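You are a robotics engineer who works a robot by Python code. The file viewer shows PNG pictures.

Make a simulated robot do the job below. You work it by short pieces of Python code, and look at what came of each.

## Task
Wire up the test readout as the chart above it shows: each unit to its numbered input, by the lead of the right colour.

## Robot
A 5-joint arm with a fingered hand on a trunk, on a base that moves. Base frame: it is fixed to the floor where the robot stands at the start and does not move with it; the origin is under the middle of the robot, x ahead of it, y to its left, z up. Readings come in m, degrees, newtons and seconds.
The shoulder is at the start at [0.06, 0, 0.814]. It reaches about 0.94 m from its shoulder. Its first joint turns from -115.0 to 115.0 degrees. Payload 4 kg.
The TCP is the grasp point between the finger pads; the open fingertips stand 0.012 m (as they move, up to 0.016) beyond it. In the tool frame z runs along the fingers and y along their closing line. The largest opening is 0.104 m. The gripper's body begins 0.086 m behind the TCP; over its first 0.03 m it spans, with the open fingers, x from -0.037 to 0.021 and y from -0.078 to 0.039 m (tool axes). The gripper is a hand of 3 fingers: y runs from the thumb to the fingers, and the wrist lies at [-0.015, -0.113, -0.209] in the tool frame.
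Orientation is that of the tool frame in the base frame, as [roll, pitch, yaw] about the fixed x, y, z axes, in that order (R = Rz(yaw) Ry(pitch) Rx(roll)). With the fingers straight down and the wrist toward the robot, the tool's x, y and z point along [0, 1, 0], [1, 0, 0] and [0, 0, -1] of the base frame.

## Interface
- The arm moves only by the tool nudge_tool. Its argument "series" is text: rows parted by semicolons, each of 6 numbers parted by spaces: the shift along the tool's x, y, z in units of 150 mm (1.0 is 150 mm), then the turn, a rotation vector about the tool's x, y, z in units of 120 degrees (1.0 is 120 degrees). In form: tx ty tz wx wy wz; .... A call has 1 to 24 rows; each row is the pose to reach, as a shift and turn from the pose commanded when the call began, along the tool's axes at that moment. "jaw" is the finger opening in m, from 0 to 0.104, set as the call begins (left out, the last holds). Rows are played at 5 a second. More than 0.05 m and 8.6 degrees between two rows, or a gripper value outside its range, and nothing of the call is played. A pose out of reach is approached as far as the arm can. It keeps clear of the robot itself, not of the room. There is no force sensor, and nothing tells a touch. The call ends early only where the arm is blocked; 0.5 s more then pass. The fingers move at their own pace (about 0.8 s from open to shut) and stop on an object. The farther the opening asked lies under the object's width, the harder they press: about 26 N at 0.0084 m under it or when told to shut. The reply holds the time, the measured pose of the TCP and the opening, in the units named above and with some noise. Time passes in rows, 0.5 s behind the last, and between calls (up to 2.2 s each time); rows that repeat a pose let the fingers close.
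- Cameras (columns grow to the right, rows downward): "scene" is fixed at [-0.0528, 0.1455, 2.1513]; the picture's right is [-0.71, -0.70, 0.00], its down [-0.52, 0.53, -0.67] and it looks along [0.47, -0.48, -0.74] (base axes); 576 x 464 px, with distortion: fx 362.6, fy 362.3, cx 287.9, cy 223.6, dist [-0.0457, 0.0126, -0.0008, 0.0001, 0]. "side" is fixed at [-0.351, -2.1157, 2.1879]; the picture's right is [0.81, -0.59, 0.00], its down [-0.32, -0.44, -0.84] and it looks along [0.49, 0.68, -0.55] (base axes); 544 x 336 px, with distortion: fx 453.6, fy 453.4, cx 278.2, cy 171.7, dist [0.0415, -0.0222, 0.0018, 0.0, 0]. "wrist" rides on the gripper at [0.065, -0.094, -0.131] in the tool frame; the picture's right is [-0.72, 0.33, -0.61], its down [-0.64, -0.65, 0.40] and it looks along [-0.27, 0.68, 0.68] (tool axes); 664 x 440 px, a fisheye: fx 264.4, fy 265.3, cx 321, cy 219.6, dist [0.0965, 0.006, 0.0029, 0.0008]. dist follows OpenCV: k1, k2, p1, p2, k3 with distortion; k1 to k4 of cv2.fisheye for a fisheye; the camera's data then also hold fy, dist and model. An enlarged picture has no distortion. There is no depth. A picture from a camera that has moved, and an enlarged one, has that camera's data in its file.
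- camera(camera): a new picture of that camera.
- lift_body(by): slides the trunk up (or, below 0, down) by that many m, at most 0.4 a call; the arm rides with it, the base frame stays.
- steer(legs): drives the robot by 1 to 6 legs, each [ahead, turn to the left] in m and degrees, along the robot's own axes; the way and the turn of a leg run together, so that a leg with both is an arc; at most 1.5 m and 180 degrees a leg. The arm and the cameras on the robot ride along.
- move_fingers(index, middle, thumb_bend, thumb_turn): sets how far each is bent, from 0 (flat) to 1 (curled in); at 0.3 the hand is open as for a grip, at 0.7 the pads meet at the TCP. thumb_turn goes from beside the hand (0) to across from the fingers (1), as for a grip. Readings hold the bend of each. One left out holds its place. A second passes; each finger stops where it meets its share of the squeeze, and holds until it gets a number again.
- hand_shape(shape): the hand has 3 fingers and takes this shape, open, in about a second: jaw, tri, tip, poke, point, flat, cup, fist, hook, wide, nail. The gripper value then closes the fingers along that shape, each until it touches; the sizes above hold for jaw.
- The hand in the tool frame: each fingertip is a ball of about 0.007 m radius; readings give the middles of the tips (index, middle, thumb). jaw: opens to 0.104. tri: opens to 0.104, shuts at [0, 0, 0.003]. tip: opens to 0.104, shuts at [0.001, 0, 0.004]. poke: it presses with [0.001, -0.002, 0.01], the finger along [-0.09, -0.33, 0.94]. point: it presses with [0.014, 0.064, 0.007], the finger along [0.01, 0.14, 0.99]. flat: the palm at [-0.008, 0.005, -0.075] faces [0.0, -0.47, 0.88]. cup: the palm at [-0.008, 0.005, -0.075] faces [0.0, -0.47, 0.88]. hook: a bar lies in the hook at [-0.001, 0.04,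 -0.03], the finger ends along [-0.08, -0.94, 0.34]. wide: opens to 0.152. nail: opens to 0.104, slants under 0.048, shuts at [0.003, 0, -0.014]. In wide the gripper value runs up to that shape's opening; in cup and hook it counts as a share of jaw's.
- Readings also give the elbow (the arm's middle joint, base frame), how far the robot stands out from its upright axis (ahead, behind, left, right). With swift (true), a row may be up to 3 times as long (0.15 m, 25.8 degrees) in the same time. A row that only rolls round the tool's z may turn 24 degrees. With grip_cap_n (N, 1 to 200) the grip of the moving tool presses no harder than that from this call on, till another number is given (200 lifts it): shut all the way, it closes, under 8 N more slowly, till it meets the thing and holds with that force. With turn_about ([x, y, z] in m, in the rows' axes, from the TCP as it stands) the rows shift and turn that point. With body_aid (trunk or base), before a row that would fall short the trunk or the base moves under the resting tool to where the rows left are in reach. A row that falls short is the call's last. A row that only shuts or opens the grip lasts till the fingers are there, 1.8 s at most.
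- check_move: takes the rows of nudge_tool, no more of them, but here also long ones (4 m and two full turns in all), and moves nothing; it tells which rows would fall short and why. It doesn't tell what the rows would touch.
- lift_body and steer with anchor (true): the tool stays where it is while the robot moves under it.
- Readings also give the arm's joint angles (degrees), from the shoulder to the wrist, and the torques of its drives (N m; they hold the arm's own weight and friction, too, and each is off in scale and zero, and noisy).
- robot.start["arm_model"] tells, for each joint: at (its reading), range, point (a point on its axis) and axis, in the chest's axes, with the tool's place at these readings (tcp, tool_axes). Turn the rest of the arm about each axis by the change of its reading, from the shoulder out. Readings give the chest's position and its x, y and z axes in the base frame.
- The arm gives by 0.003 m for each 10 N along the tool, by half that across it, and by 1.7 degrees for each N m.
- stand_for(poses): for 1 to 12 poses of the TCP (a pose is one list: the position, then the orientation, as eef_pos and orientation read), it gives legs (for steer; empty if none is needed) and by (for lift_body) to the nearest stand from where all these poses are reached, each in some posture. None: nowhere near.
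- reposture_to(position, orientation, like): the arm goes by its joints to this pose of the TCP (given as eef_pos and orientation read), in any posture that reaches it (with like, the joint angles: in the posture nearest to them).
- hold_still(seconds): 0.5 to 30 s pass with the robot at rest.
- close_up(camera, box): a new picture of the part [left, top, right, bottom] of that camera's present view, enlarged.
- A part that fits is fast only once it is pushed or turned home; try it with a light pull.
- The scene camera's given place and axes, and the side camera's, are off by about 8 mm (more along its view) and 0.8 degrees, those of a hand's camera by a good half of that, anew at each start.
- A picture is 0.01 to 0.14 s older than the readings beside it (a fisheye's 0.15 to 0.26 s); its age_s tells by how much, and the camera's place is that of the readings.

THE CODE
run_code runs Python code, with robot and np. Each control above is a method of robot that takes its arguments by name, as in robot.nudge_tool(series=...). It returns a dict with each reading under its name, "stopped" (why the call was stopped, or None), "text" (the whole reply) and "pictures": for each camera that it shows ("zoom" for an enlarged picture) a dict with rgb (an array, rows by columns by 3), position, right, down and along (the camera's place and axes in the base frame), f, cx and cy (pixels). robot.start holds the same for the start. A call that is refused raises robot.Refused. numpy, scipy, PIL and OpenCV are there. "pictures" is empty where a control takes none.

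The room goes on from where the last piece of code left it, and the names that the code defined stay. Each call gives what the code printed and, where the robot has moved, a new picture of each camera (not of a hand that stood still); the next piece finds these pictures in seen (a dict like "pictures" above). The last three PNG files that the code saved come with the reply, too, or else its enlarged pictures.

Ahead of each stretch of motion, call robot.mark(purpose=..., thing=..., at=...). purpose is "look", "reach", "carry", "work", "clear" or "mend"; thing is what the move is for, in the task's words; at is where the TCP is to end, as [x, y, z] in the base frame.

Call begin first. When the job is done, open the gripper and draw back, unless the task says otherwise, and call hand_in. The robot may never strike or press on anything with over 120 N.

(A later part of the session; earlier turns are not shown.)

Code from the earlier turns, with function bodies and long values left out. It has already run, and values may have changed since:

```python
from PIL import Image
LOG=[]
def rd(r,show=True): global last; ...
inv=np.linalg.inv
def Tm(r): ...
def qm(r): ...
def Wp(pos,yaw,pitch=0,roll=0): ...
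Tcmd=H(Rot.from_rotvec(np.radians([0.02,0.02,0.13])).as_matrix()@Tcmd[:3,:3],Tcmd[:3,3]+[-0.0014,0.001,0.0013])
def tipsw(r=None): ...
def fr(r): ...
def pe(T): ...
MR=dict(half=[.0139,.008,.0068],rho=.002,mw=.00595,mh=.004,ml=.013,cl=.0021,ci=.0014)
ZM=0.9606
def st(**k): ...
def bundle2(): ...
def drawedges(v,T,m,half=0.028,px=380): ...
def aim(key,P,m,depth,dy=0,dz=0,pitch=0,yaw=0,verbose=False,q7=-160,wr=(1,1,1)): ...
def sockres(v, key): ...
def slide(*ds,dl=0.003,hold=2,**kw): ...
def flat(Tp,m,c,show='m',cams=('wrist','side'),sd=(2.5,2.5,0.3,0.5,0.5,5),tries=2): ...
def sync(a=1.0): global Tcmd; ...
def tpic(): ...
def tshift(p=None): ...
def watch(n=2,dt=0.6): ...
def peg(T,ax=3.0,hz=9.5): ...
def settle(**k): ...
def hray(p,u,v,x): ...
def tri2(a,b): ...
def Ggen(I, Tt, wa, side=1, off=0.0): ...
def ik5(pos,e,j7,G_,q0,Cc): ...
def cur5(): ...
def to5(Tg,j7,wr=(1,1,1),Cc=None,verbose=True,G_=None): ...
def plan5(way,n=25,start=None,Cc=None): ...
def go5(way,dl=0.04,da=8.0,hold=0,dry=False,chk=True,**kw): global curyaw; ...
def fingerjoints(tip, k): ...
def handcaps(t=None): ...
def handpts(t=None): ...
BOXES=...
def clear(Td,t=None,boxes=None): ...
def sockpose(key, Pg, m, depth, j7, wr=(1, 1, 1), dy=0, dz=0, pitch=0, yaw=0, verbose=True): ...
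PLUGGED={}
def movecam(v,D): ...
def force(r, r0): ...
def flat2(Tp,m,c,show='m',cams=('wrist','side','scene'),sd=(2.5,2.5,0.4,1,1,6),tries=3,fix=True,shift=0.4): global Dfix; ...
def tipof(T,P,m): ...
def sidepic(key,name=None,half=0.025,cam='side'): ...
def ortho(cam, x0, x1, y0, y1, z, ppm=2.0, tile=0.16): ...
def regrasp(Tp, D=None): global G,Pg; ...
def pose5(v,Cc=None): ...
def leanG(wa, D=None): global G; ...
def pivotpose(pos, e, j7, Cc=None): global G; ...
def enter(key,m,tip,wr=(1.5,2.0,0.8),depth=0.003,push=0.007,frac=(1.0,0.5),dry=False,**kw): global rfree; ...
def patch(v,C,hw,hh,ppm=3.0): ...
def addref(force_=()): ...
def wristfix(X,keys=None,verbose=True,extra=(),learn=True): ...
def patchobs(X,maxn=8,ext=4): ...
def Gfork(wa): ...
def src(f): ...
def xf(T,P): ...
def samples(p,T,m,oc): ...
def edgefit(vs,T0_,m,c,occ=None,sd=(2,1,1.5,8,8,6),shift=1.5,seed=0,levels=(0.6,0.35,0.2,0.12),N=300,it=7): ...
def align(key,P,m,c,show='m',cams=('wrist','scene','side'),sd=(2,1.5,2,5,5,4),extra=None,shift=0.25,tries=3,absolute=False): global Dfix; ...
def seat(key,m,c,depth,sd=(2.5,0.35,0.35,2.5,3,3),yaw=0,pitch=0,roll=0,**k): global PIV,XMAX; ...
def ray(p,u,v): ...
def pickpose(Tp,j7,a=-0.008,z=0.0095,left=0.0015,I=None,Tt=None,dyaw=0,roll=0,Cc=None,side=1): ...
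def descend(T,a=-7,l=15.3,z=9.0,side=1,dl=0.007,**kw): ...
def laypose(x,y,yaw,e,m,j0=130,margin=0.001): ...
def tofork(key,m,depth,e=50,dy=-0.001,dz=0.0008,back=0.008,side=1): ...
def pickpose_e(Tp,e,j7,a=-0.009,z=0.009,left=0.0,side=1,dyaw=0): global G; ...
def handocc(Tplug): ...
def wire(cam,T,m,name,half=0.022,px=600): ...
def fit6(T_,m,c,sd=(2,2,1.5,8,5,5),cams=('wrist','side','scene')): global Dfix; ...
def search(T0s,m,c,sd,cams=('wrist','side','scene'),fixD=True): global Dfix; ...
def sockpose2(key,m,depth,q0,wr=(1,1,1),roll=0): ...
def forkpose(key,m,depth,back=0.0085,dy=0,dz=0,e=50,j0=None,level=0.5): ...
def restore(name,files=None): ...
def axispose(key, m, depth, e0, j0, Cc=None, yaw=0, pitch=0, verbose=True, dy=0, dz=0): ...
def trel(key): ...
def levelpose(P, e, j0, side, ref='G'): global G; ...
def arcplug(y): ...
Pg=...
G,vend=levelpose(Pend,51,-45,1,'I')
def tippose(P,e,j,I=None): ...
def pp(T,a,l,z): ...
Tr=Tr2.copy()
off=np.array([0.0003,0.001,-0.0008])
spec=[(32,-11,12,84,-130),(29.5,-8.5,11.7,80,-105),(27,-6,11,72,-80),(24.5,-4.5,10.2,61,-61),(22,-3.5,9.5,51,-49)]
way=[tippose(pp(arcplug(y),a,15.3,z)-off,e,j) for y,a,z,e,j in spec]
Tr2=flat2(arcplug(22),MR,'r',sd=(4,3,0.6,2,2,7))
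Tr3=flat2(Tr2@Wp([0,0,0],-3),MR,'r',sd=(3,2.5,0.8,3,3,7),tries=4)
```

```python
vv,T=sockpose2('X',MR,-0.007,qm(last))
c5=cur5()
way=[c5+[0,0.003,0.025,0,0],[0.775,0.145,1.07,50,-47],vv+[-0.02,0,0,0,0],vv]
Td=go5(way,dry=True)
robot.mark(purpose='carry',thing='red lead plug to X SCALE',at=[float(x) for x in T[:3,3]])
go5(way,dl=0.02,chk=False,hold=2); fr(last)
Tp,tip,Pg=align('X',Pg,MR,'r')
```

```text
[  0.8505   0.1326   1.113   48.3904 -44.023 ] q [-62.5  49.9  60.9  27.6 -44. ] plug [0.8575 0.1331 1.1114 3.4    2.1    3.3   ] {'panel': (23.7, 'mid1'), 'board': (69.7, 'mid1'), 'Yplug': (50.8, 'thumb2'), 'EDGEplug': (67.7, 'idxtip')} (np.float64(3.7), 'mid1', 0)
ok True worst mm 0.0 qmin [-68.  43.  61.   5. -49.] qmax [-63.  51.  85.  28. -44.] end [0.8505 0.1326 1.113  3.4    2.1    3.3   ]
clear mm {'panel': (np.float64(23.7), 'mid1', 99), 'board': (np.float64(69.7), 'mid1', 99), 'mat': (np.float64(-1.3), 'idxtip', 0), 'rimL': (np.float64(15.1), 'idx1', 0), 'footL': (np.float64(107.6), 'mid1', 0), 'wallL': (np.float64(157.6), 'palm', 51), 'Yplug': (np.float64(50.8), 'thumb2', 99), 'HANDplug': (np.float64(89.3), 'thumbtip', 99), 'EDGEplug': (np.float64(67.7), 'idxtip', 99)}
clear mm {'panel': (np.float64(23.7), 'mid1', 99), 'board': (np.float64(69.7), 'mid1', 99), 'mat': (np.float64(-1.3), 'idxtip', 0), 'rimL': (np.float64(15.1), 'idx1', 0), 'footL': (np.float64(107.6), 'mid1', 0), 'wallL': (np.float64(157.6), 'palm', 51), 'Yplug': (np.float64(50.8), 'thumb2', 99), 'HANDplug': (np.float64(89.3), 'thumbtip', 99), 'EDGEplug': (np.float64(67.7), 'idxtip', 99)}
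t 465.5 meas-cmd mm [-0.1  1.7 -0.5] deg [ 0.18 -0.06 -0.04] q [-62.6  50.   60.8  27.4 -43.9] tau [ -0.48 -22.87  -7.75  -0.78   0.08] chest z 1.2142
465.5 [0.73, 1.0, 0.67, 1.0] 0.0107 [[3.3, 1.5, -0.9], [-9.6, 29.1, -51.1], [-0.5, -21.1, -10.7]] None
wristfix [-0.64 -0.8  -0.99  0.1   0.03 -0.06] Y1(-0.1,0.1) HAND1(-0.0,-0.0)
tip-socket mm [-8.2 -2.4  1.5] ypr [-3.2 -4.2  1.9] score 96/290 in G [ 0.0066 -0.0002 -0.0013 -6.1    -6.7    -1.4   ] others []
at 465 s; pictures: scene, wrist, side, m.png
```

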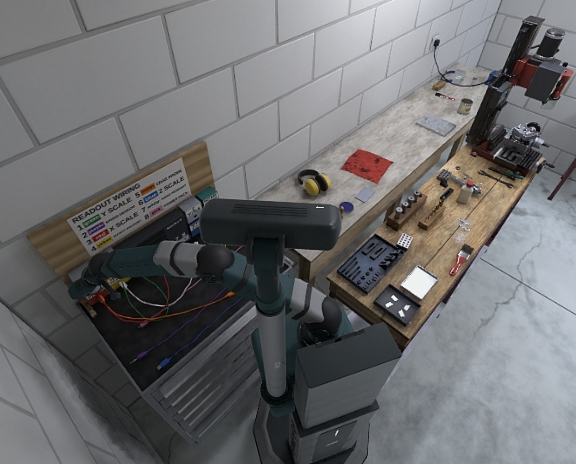

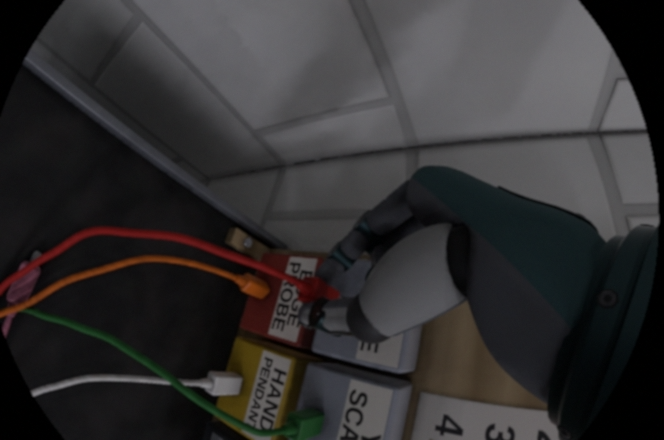

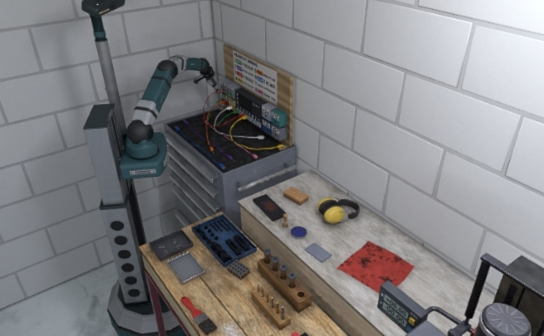

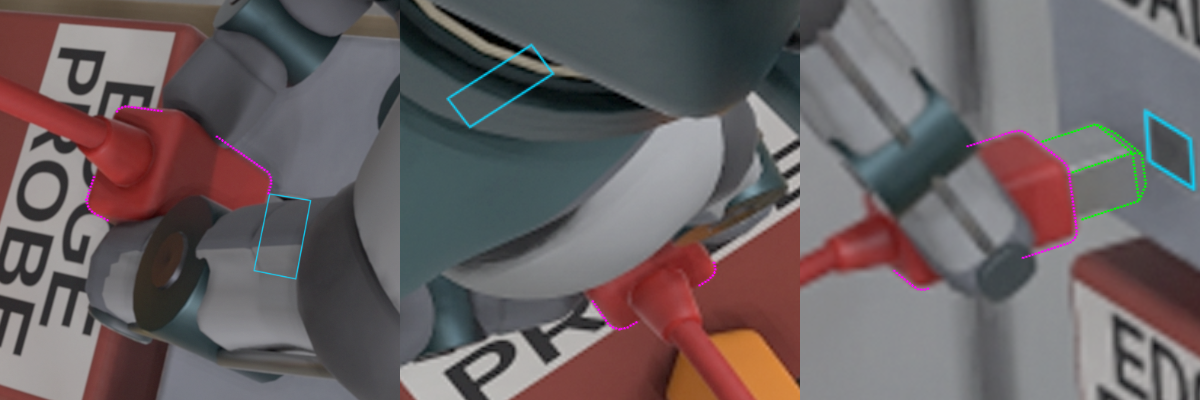

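```python
enter('X',MR,tip,depth=-0.002,push=0)
Tp,tip,Pg=align('X',Pg,MR,'r',tries=4)
```

```text
cmd-true [ 0.8 -0.9  1.5] e,j7 [ 52.4 -44. ] entry ypr [-3.1 -0.9 -0.8] shift mm -1.8 0.3 clear at end (np.float64(15.6), 'mid1', 0)
t 466.5 meas-cmd mm [1.6 0.5 0.1] deg [ 0.04  0.03 -0.01] q [-62.4  54.8  50.6  37.  -44. ] tau [ -0.23 -23.21  -7.94  -0.74   0.07] chest z 1.2142
466.5 [0.73, 1.0, 0.67, 1.0] 0.0107 [[3.3, 1.5, -0.9], [-9.6, 29.1, -51.1], [-0.5, -21.1, -10.7]] None
F [ 0.2  0.5 -0.6]
wristfix [-2.17 -0.65 -1.16  0.15  0.08 -0.09] Y1(-0.0,0.1) HAND1(-0.2,-0.2)
tip-socket mm [-0.9  0.3  1.1] ypr [-3.3 -1.3 -1. ] score 111/286 in G [ 0.0076  0.0012 -0.0007 -6.3    -7.2    -1.8   ] others [(111, [-1.3, -0.4, 1.9], [-4.6, -2.6, -4.8]), (110, [-1.3, -0.4, 1.9], [-4.6, -2.6, -4.8]), (107, [-1.2, -0.3, 2.0], [-4.6, -2.9, -4.5])]
at 467 s; pictures: scene, wrist, side, m.png
```

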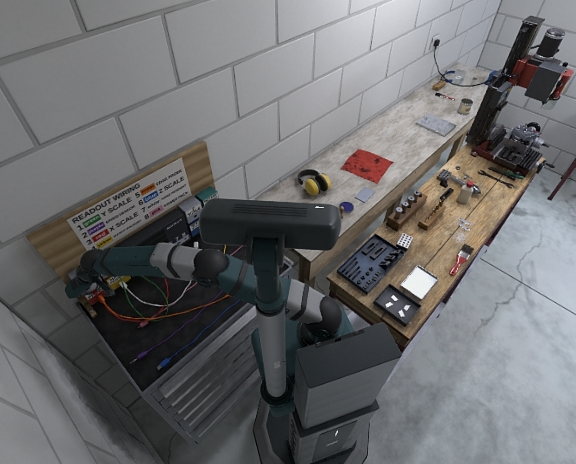

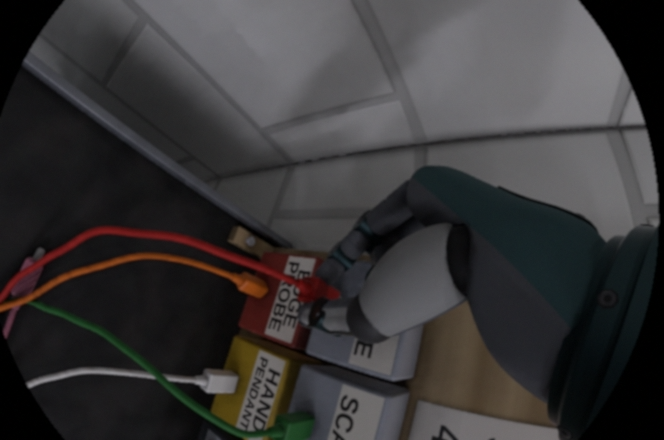

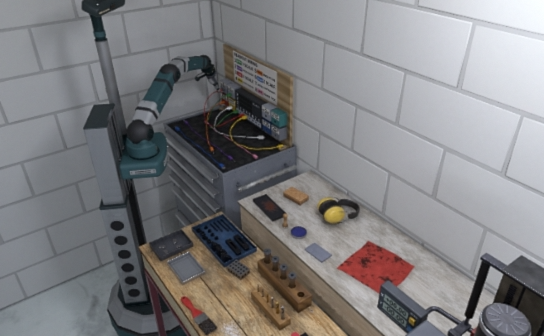

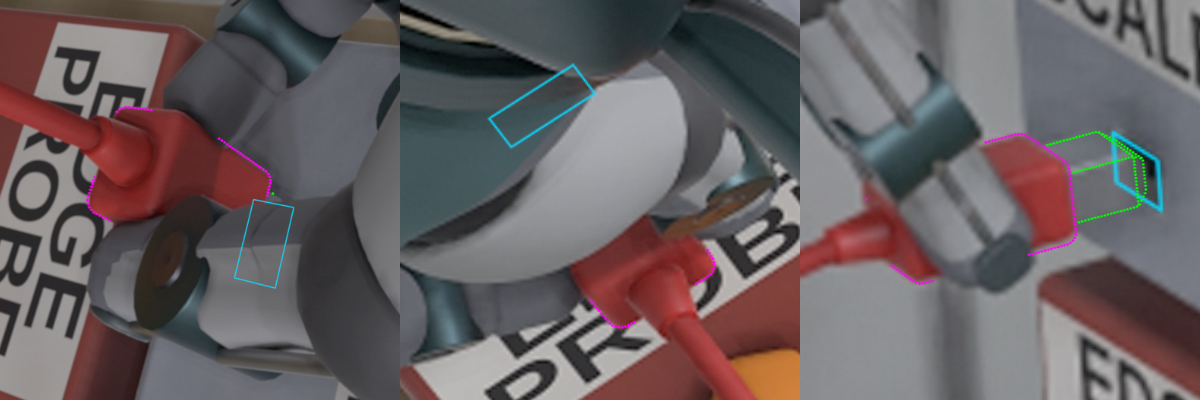

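```python
robot.mark(purpose='work',thing='push red lead plug into X SCALE',at=[float(x) for x in Tcmd[:3,3]+[0.012,0,0]])
rfree=last
slide([0,0,-0.0013],[0.004,0,0],[0.0025,-0.0012,0.0002],[0.0025,-0.0005,0],dl=0.0022,hold=1); fr(last); print('F',force(last,rfree))
Tp,tip,Pg2=seat('X',MR,'r',0.006); trel('X')
```

```text
t 468.2 meas-cmd mm [-2.4  3.1 -0. ] deg [-0.25  0.01 -0.04] q [-62.1  56.4  47.8  38.3 -44.2] tau [  2.48 -23.23  -8.6   -1.12  -0.16] chest z 1.2142
468.2 [0.73, 1.0, 0.67, 1.0] 0.0107 [[3.3, 1.5, -0.9], [-9.6, 29.1, -51.1], [-0.5, -21.1, -10.7]] None
F [-3.6  2.  -0.1]
wristfix [-1.43 -1.07 -0.04  0.07  0.07 -0.08] Y1(0.1,0.1) HAND1(-0.2,-0.1)
tip-socket mm [ 3.7 -0.4 -0.3] ypr [-4.3 -1.6 -2.7] score 87/230 in G [ 0.0066  0.0005 -0.0023 -7.2    -7.4    -3.    ] others []
 tips in plug frame [[-5.3, 11.6, 3.7], [-15.9, 12.0, 61.4], [-6.9, -13.2, 2.2]] (np.float64(9.0), 'mid1', 0)
tips rel. socket [[-27.7, 13.7, 2.0], [-39.6, 17.6, 59.3], [-31.1, -11.0, 1.6]]
at 468 s; pictures: scene, wrist, side, m.png
```

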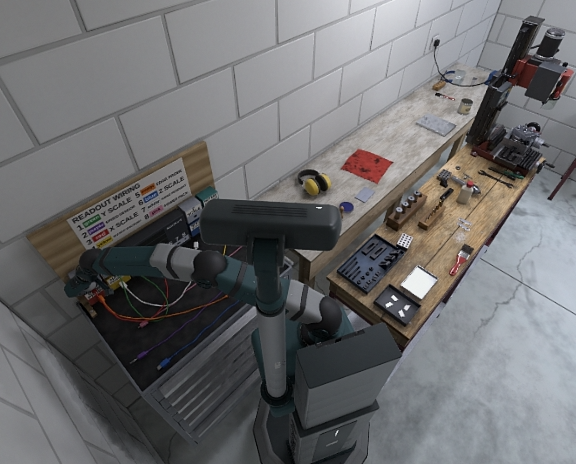

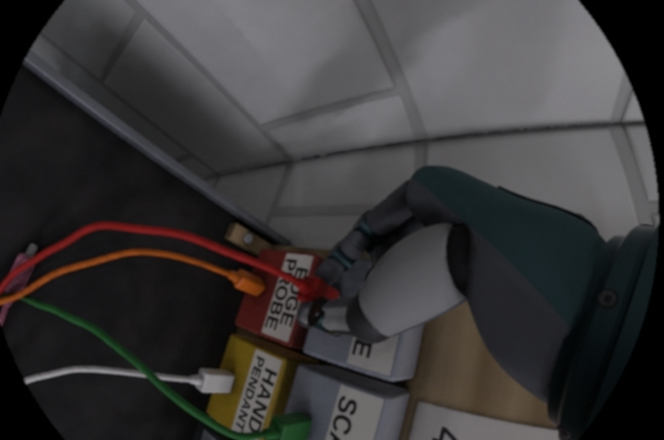

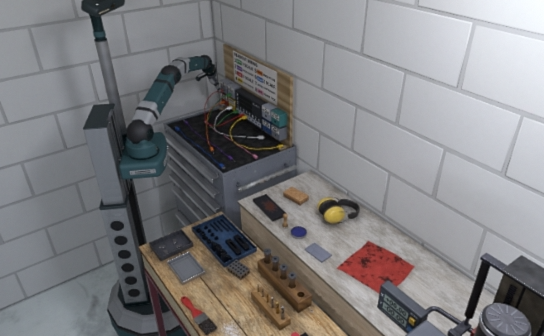

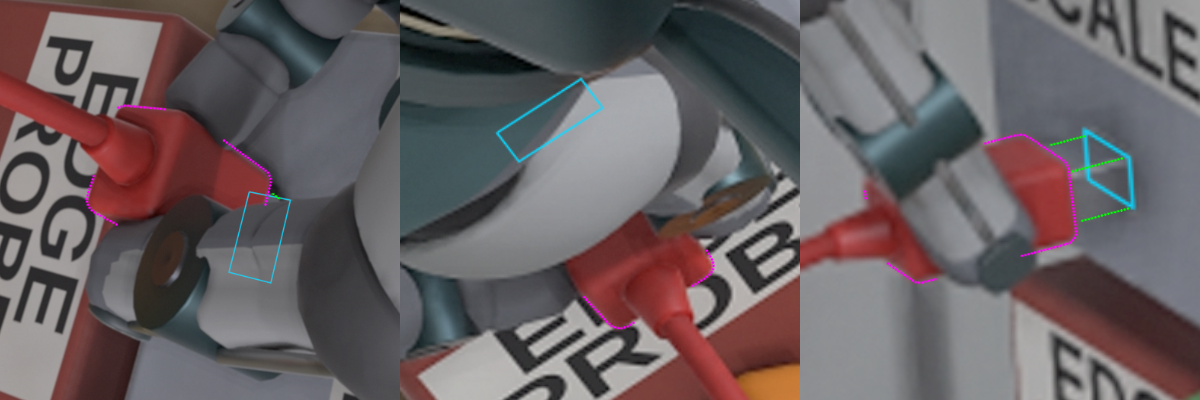

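```python
slide([0.002,-0.0015,0.0002],[0.004,-0.0005,0],dl=0.0022,hold=1); fr(last); print('F',force(last,rfree))
Tp,tip,Pg2=seat('X',MR,'r',0.007); trel('X')
```

```text
t 469.3 meas-cmd mm [-3.3  4.  -0.3] deg [-0.42 -0.24 -0.18] q [-61.9  57.3  45.9  39.2 -44.5] tau [  5.96 -24.19  -8.76  -1.45  -0.26] chest z 1.2146
469.3 [0.73, 1.0, 0.67, 1.0] 0.0108 [[3.3, 1.5, -0.9], [-9.6, 29.1, -51.1], [-0.5, -21.1, -10.7]] None
F [-7.   4.8 -0.4]
wristfix [-1.72  0.68 -0.69  0.16  0.1  -0.06] Y1(0.1,0.1) HAND1(-0.2,-0.3)
tip-socket mm [ 7.7 -0.5 -0.5] ypr [-2.4  1.  -0.5] score 73/194 in G [ 0.0056 -0.0011 -0.0006 -5.2    -4.6    -0.9   ] others []
 tips in plug frame [[-4.3, 13.6, 1.2], [-17.6, 16.7, 58.4], [-6.8, -11.2, 0.7]] (np.float64(3.9), 'mid1', 0)
tips rel. socket [[-22.9, 14.4, 1.2], [-35.0, 18.4, 58.5], [-26.3, -10.3, 0.8]]
at 469 s; pictures: scene, wrist, side, m.png
```

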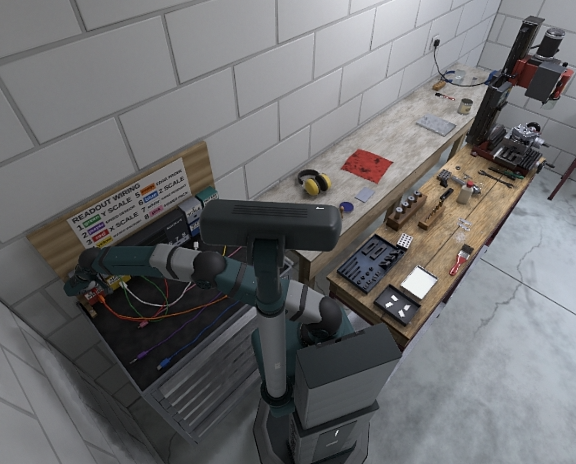

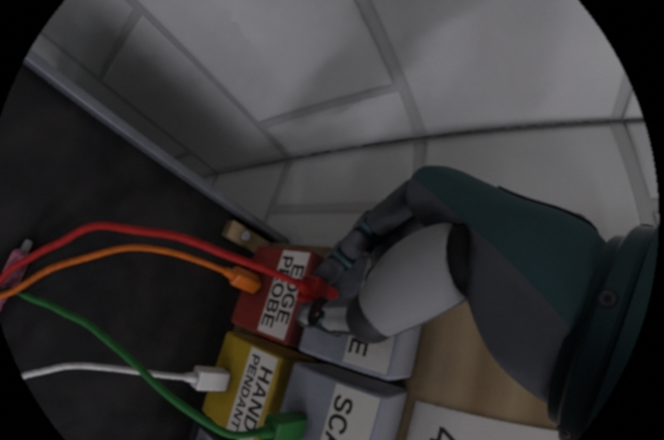

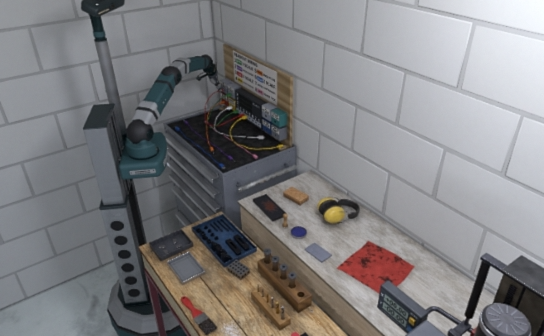

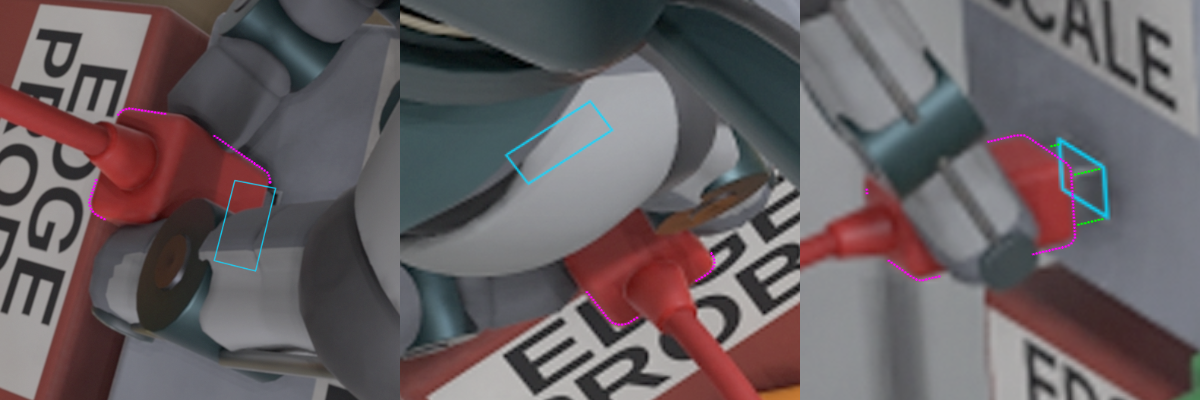

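```python
slide([-0.002,0.0035,0],dl=0.004,hold=0)
st(index=0.73,thumb_bend=0.50)
vf=forkpose('X',MR,0.0075,back=0.0085,dy=-0.0005,dz=0.0,e=49,j0=None)
c5=cur5(); print(c5,vf)
Tp,tip,Pg2=seat('X',MR,'r',0.007); trel('X')
```

```text
t 470.0 meas-cmd mm [-1.7  0.5  0.7] deg [-0.39 -0.15 -0.18] q [-62.   57.6  45.6  39.3 -44.3] tau [  1.98 -23.54  -9.12  -1.35  -0.08] chest z 1.2146
471.2 [0.73, 1.0, 0.49, 1.0] 0.0246 [[5.1, 1.3, 0.3], [-9.6, 29.1, -51.1], [-2.4, -31.3, -20.0]] None
    [ -0.55 -23.65  -7.96  -0.65   0.09]
fork tips from rear face [[-9.0, 9.2, 1.1], [-8.0, -10.2, -1.1]] j7 -42 (np.float64(13.0), 'mid1', 0)
[  0.8697   0.1349   1.1125  52.4308 -44.4165] [  0.8503   0.1334   1.1101  49.     -42.4165]
wristfix [-1.77 -0.19 -0.38  0.12  0.09 -0.07] Y1(0.1,0.1) HAND1(-0.2,-0.2)
tip-socket mm [ 7.5  0.2 -0.2] ypr [ 6.9 -1.4  0.1] score 121/281 in G [ 0.0036 -0.0035 -0.0018  4.2    -6.9    -1.2   ] others [(120, [7.5, 0.2, -0.3], [6.8, -1.1, 0.5])]
 tips in plug frame [[-0.7, 17.1, 0.4], [-9.8, 21.9, 59.8], [-11.5, -20.0, 5.9]] (np.float64(2.0), 'mid1', 0)
tips rel. socket [[-22.0, 13.9, -0.4], [-33.1, 17.2, 58.7], [-28.3, -24.3, 4.7]]
at 471 s; pictures: scene, wrist, side, m.png
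```

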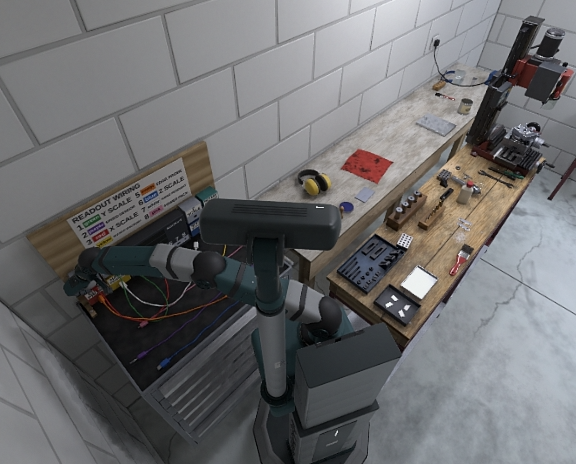

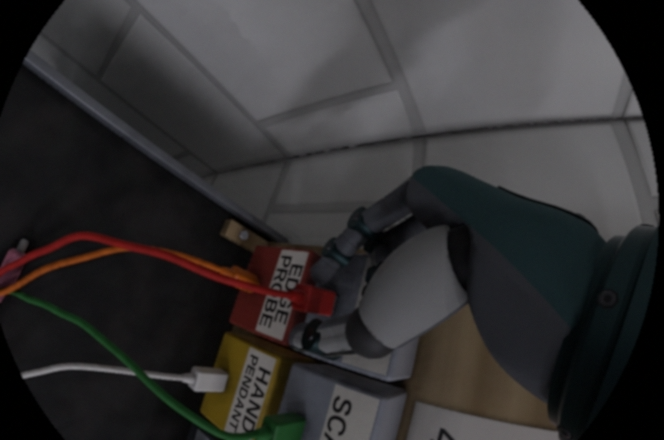

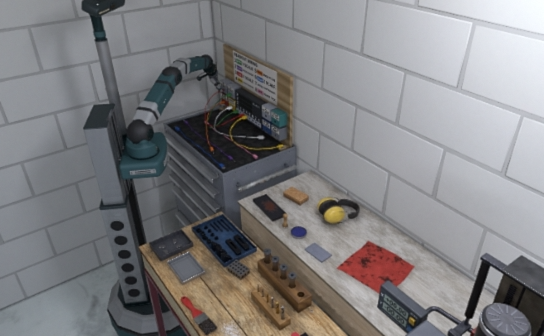

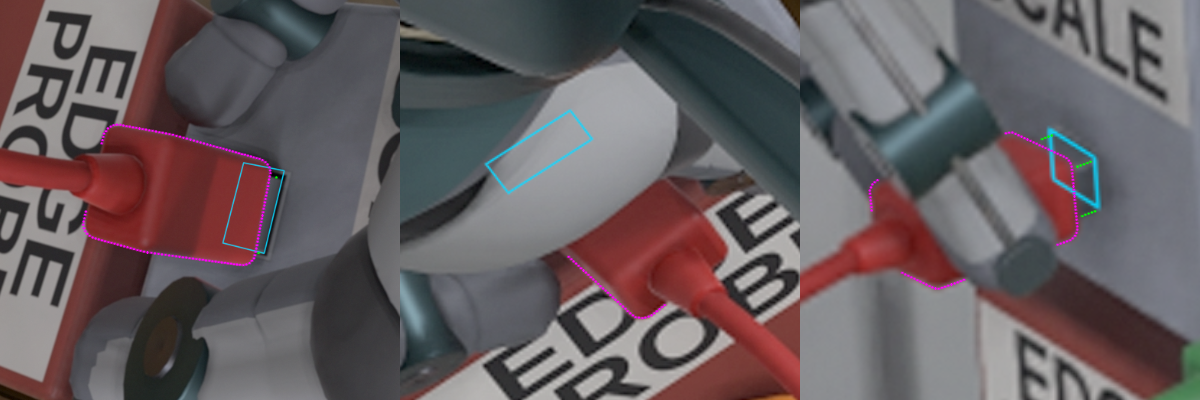

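```python
vf=forkpose('X',MR,0.0075,back=0.0088,dy=-0.002,dz=0.0,e=48,j0=None)
go5([(c5+vf)/2+[0,0.0008,0,0,0],vf],dl=0.008,chk=False,hold=0,grip_cap_n=18)
st(index=0.76,thumb_bend=0.67)
Tp,tip,Pg2=seat('X',MR,'r',0.0075,yaw=3); trel('X'); print(force(last,rfree))
```

```text
fork tips from rear face [[-9.3, 7.7, 1.2], [-8.3, -11.7, -1.2]] j7 -42 (np.float64(13.4), 'mid1', 0)
clear mm {'panel': (np.float64(2.5), 'mid1', 0), 'board': (np.float64(48.5), 'mid1', 0), 'mat': (np.float64(141.6), 'idxtip', 49), 'rimL': (np.float64(137.3), 'idxtip', 31), 'footL': (np.float64(119.1), 'idxtip', 15), 'wallL': (np.float64(164.5), 'palm', 0), 'Yplug': (np.float64(41.1), 'thumbtip', 49), 'HANDplug': (np.float64(81.3), 'thumbtip', 49), 'EDGEplug': (np.float64(64.3), 'idxtip', 49)}
t 472.5 meas-cmd mm [0.6 1.3 0.1] deg [-0.16  0.09  0.22] q [-62.5  49.9  61.3  26.9 -42.5] tau [ -0.5  -22.16  -7.7   -0.7    0.1 ] chest z 1.215
473.7 [0.74, 1.0, 0.7, 1.0] 0.0006 [[6.0, 0.7, -3.1], [-9.6, 29.1, -51.1], [0.7, -13.8, -5.0]] None
    [  0.29 -22.94  -8.8   -1.48   0.02]
wristfix [-0.7  -0.47 -0.69  0.16  0.02 -0.05] Y1(-0.0,0.2) HAND1(-0.1,-0.1)
tip-socket mm [ 6.3  0.2 -0. ] ypr [ 3.5 -0.3 -0.9] score 77/187 in G [ 0.0227 -0.0004  0.0019  1.4    -2.9    -5.3   ] others [(77, [7.7, -0.1, 0.1], [-3.2, -2.9, -1.6]), (77, [7.7, -0.1, 0.1], [-3.2, -2.9, -1.6])]
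 tips in plug frame [[-23.5, 13.4, 0.5], [-34.4, 14.5, 57.4], [-22.1, -1.7, -3.1]] (np.float64(24.4), 'mid1', 0)
tips rel. socket [[-44.9, 10.4, 0.0], [-56.1, 11.8, 56.8], [-42.5, -4.6, -3.3]]
[-3.9 -1.8  0.9]
at 474 s; pictures: scene, wrist, side, m.png
```

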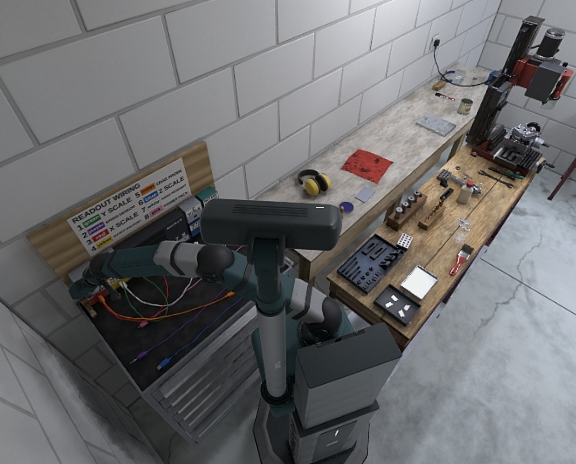

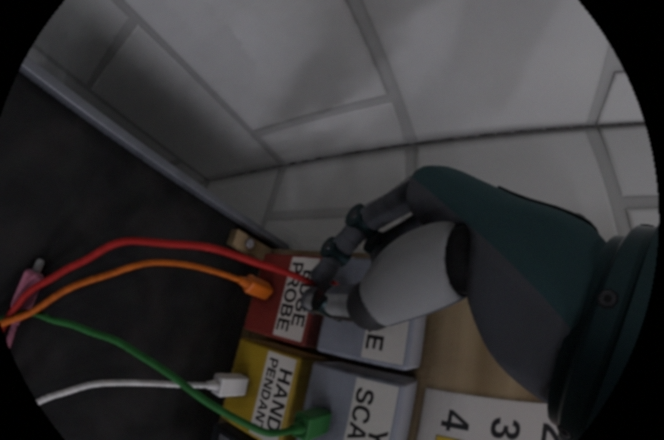

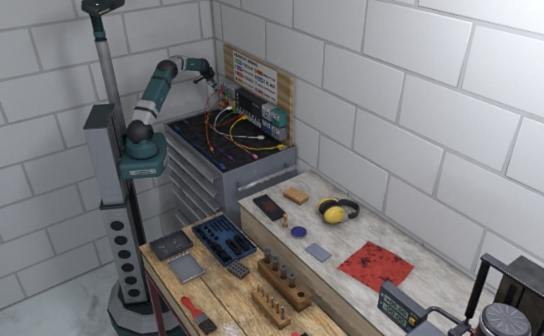

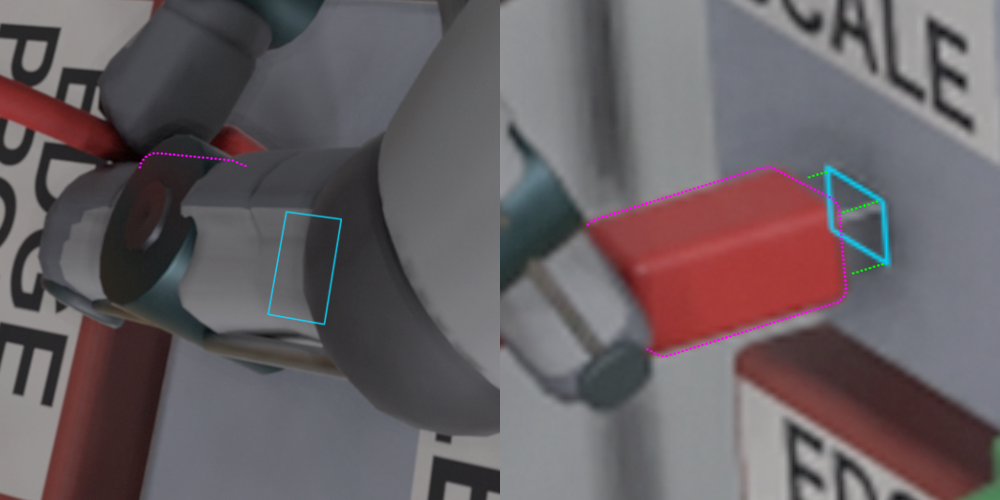

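```python
slide([0.003,-0.0015,0],[0.011,-0.0003,0],dl=0.003,hold=1); fr(last); print('F',force(last,rfree))
Tp,tip,Pg2=seat('X',MR,'r',0.0125); trel('X')
```

```text
t 475.6 meas-cmd mm [-2.4  2.8 -0.6] deg [-0.36  0.06 -0.17] q [-62.   52.1  57.5  28.6 -42.6] tau [  5.13 -23.92 -10.36  -2.61  -0.35] chest z 1.2145
475.6 [0.75, 1.0, 0.69, 1.0] 0.0026 [[4.2, -1.4, -7.4], [-9.6, 29.1, -51.1], [-1.4, -16.8, -7.0]] None
F [-12.    0.6   0.5]
wristfix [-1.32 -0.83  0.66  0.09  0.08 -0.07] Y1(0.3,0.2) HAND1(-0.3,-0.2)
tip-socket mm [13.6  0.  -0.1] ypr [ 2.3 -0.3 -0.5] score 61/131 in G [ 0.0178  0.001   0.0006  0.5    -2.8    -4.7   ] others []
 tips in plug frame [[-20.0, 7.4, 4.2], [-29.8, 13.0, 58.0], [-16.9, -7.7, -1.3]] (np.float64(11.5), 'mid1', 0)
tips rel. socket [[-33.6, 5.7, 3.8], [-43.9, 11.4, 57.5], [-29.8, -9.3, -1.5]]
at 476 s; pictures: scene, wrist, side, m.png
```

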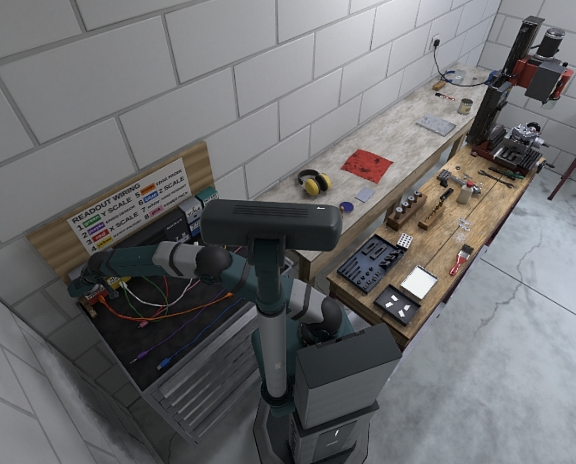

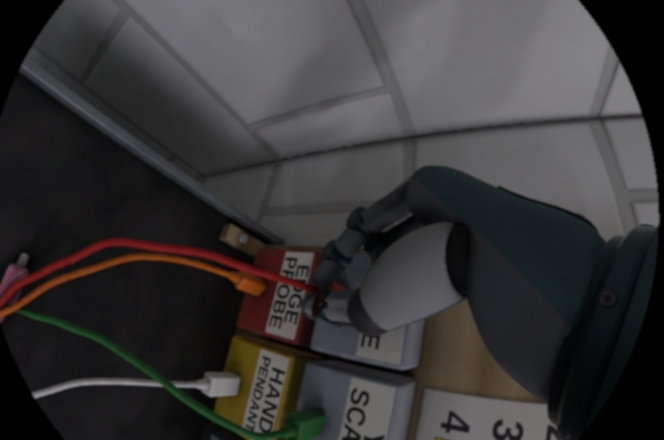

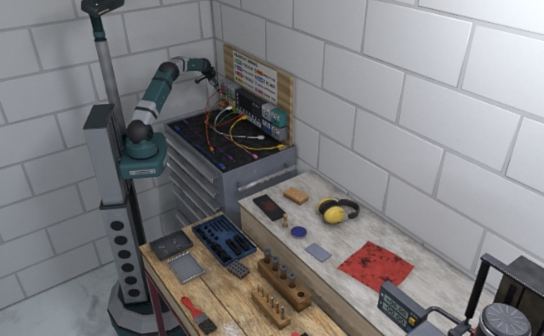

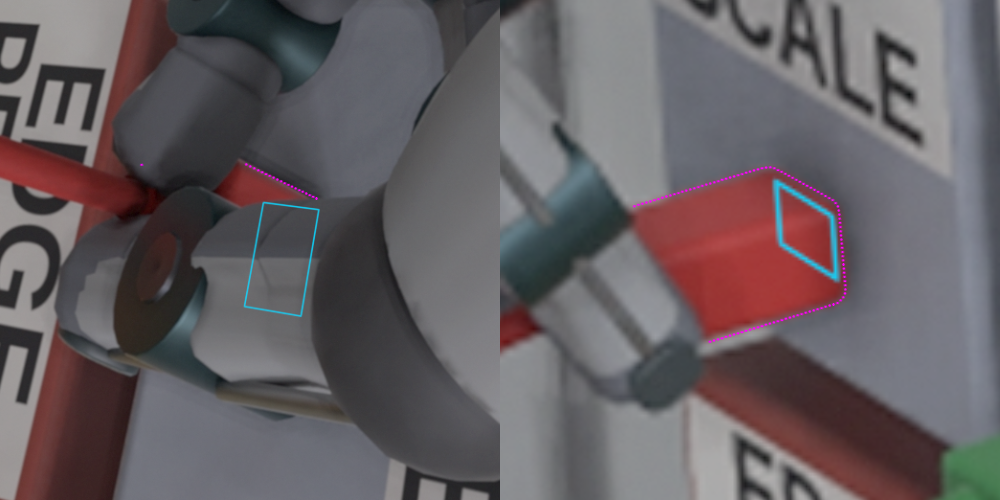

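```python
robot.mark(purpose='work',thing='light pull on red lead plug in X SCALE',at=[float(x) for x in Tcmd[:3,3]+[-0.012,0,0]])
slide([-0.012,0.0005,0],dl=0.004,hold=1); fr(last); print('F',force(last,rfree))
Tp,tip,Pg2=seat('X',MR,'r',0.013,show='m1'); trel('X')
if tip[0]>0.012:
    robot.mark(purpose='clear',thing='let go of the red lead plug in X SCALE',at=[float(x) for x in Tcmd[:3,3]])
    st(index=0.735,thumb_bend=0.46); PLUGGED['X']='r'
b=ortho('side',0.52,0.92,-0.48,0.24,ZM+0.006,1.8); a=ortho('scene',0.52,0.92,-0.48,0.24,ZM+0.006,1.8)
Image.fromarray(np.vstack([a,b])).save('a.png')
```

```text
t 476.8 meas-cmd mm [ 5.6 -0.8 -1.9] deg [-0.02 -0.29 -0.24] q [-62.2  50.4  60.7  26.7 -42.5] tau [ -5.61 -22.22  -6.4    0.48   0.39] chest z 1.2147
476.8 [0.75, 1.0, 0.68, 1.0] 0.0011 [[5.3, 0.3, -4.8], [-9.6, 29.1, -51.1], [-3.5, -14.3, -5.9]] None
F [ 8.9 -2.4 -0. ]
wristfix [-1.3  -0.18 -0.44  0.15  0.06 -0.06] Y1(0.1,0.2) HAND1(-0.2,-0.2)
tip-socket mm [13.7 -0.   0. ] ypr [ 0.9 -1.3 -0.9] score 64/139 in G [ 0.0219  0.004   0.0026 -0.7    -3.5    -5.4   ] others []
 tips in plug frame [[-23.6, 6.9, 0.9], [-33.7, 8.6, 56.5], [-18.4, -9.1, -1.9]] (np.float64(15.6), 'mid1', 0)
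tips rel. socket [[-36.9, 6.1, -0.3], [-48.3, 8.5, 55.0], [-31.3, -9.9, -2.7]]
477.9 [0.73, 1.0, 0.48, 1.0] 0.0266 [[5.5, -0.0, 0.4], [-9.6, 29.1, -51.1], [-5.4, -33.9, -21.5]] None
    [ -0.32 -22.17  -7.97  -0.69   0.09]
at 478 s; pictures: scene, wrist, side, m1.png, a.png
```

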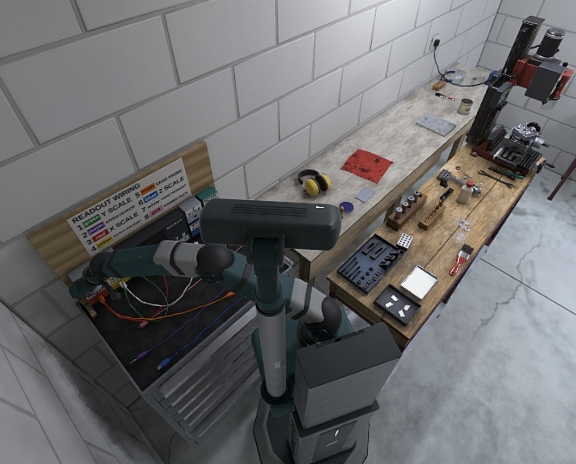

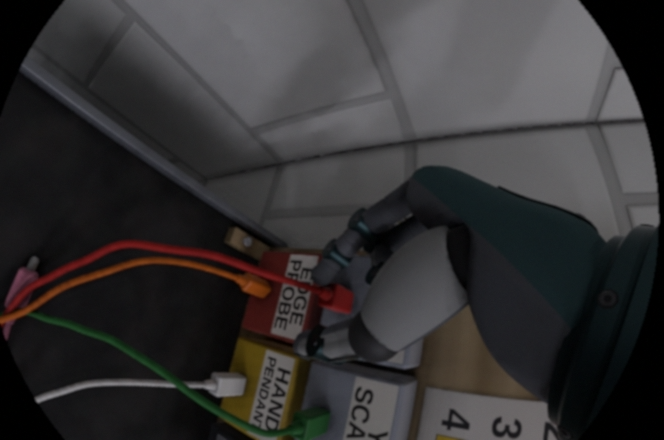

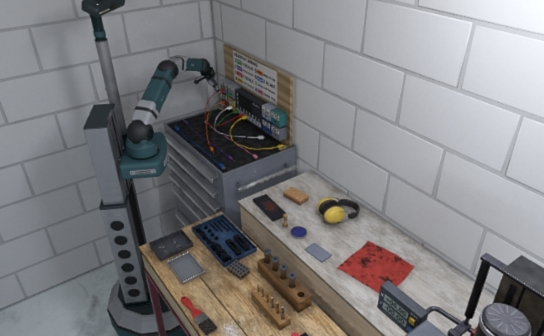

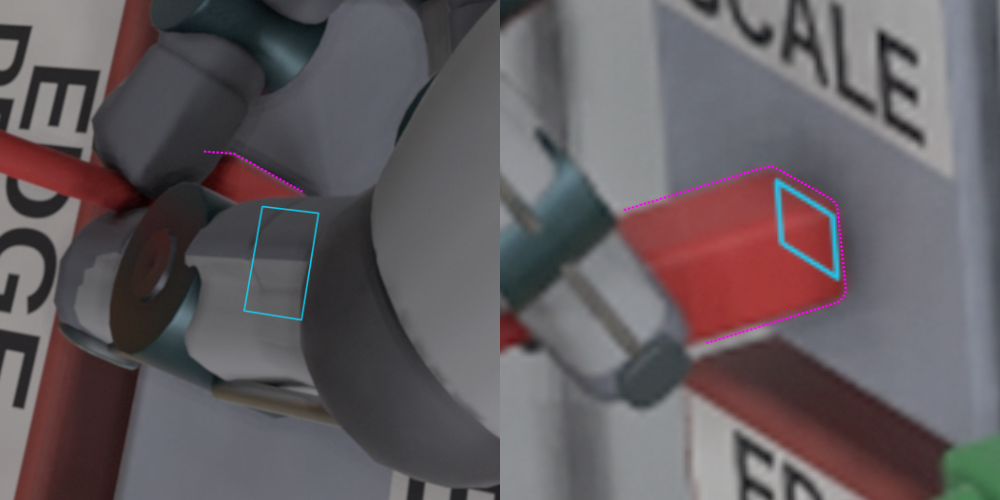

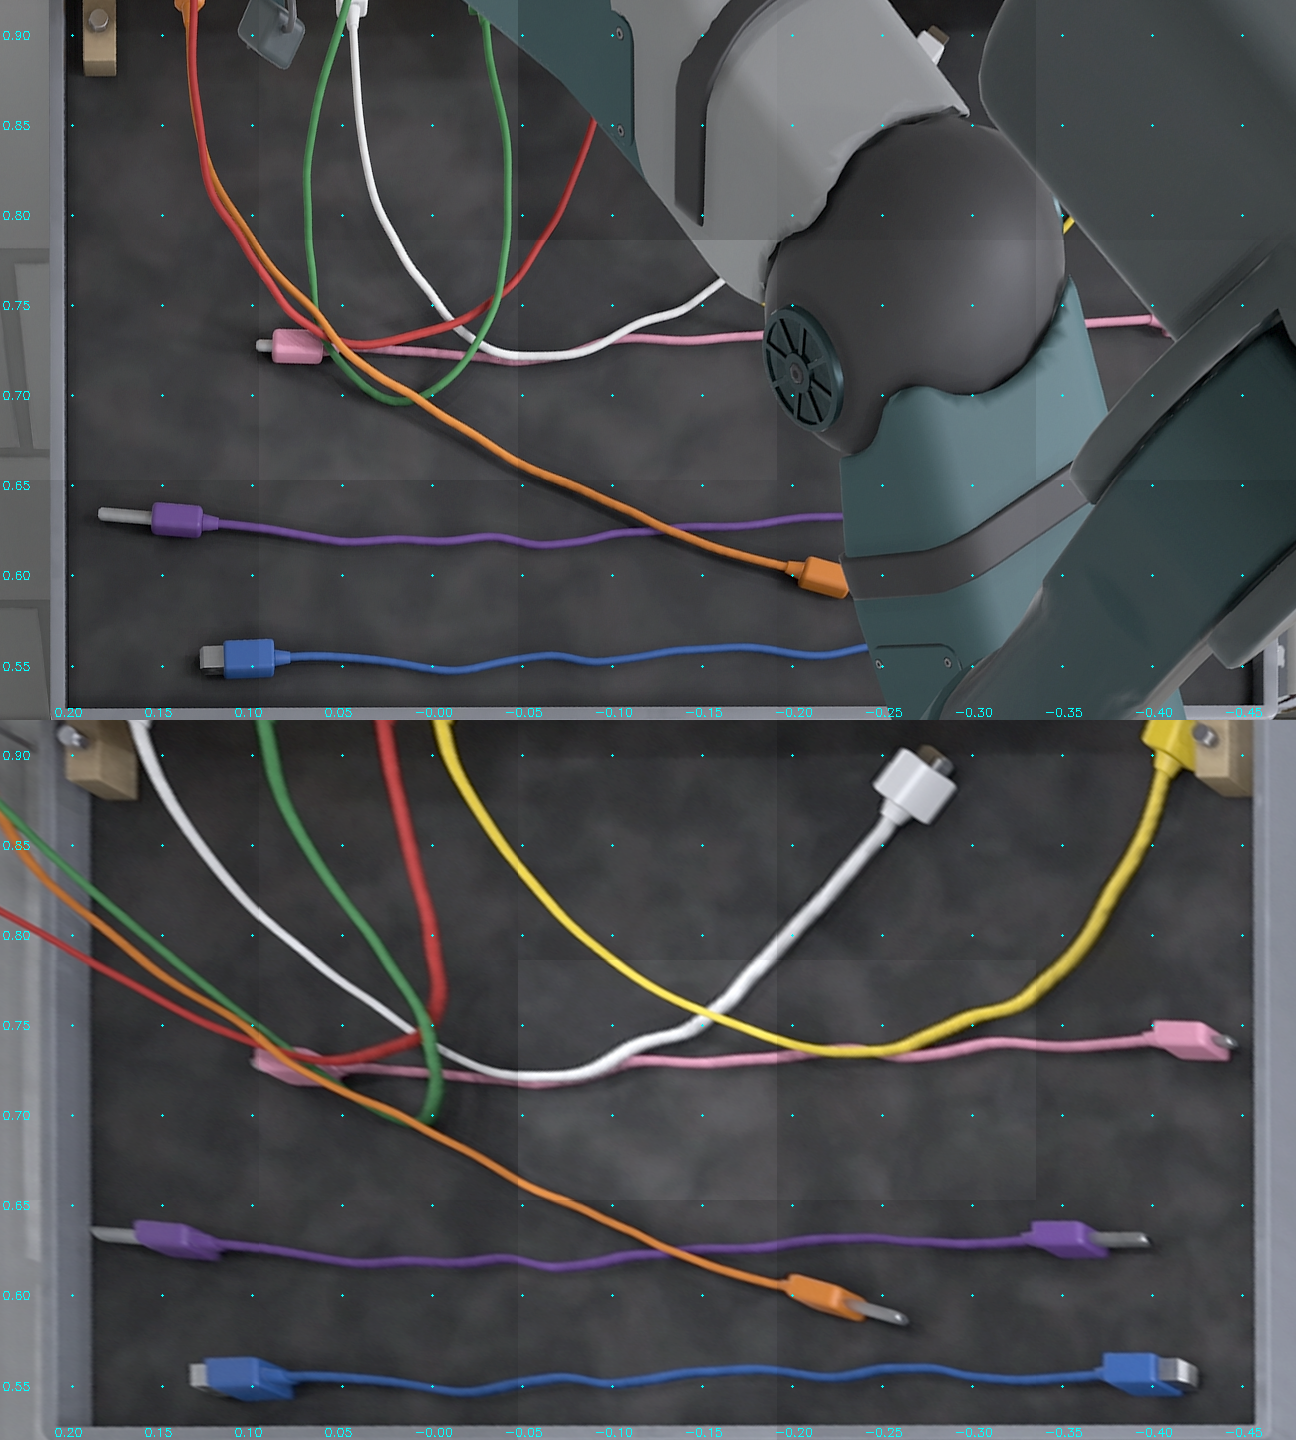

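```python
BOXES['Xplug']=([0.853,0.135-0.009,1.103],[0.9,0.135+0.009,1.117])
p=None
for l in LOG:
    b=l.get('robot x, y, heading')
    if b is not None and (p is None or np.abs(np.array(b)-p).max()>0.5 or np.abs(np.array(b)-p)[:2].max()>0.01):
        print(l['time_s'],b,l['stands out'],l['chest position'],l['stopped']); p=np.array(b)
print(robot.start['stands out'] if 'stands out' in robot.start else None)
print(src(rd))
r=robot.camera(camera='scene'); Image.fromarray(r['pictures']['scene']['rgb']).resize((1152,928)).save('s.png')
a=ortho('scene',-0.5,0.7,-0.8,0.5,0.15,0.6,tile=0.45); Image.fromarray(a).save('a.png')
```

```text
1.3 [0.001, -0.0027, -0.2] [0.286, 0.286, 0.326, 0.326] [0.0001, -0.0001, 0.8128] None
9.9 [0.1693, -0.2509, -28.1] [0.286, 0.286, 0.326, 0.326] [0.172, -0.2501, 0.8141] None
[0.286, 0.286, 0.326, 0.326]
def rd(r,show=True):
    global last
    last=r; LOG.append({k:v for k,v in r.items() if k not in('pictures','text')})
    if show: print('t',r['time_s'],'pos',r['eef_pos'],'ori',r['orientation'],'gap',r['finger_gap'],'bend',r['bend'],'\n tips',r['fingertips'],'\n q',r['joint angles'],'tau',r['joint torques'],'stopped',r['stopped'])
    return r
at 478 s; pictures: s.png, a.png
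```

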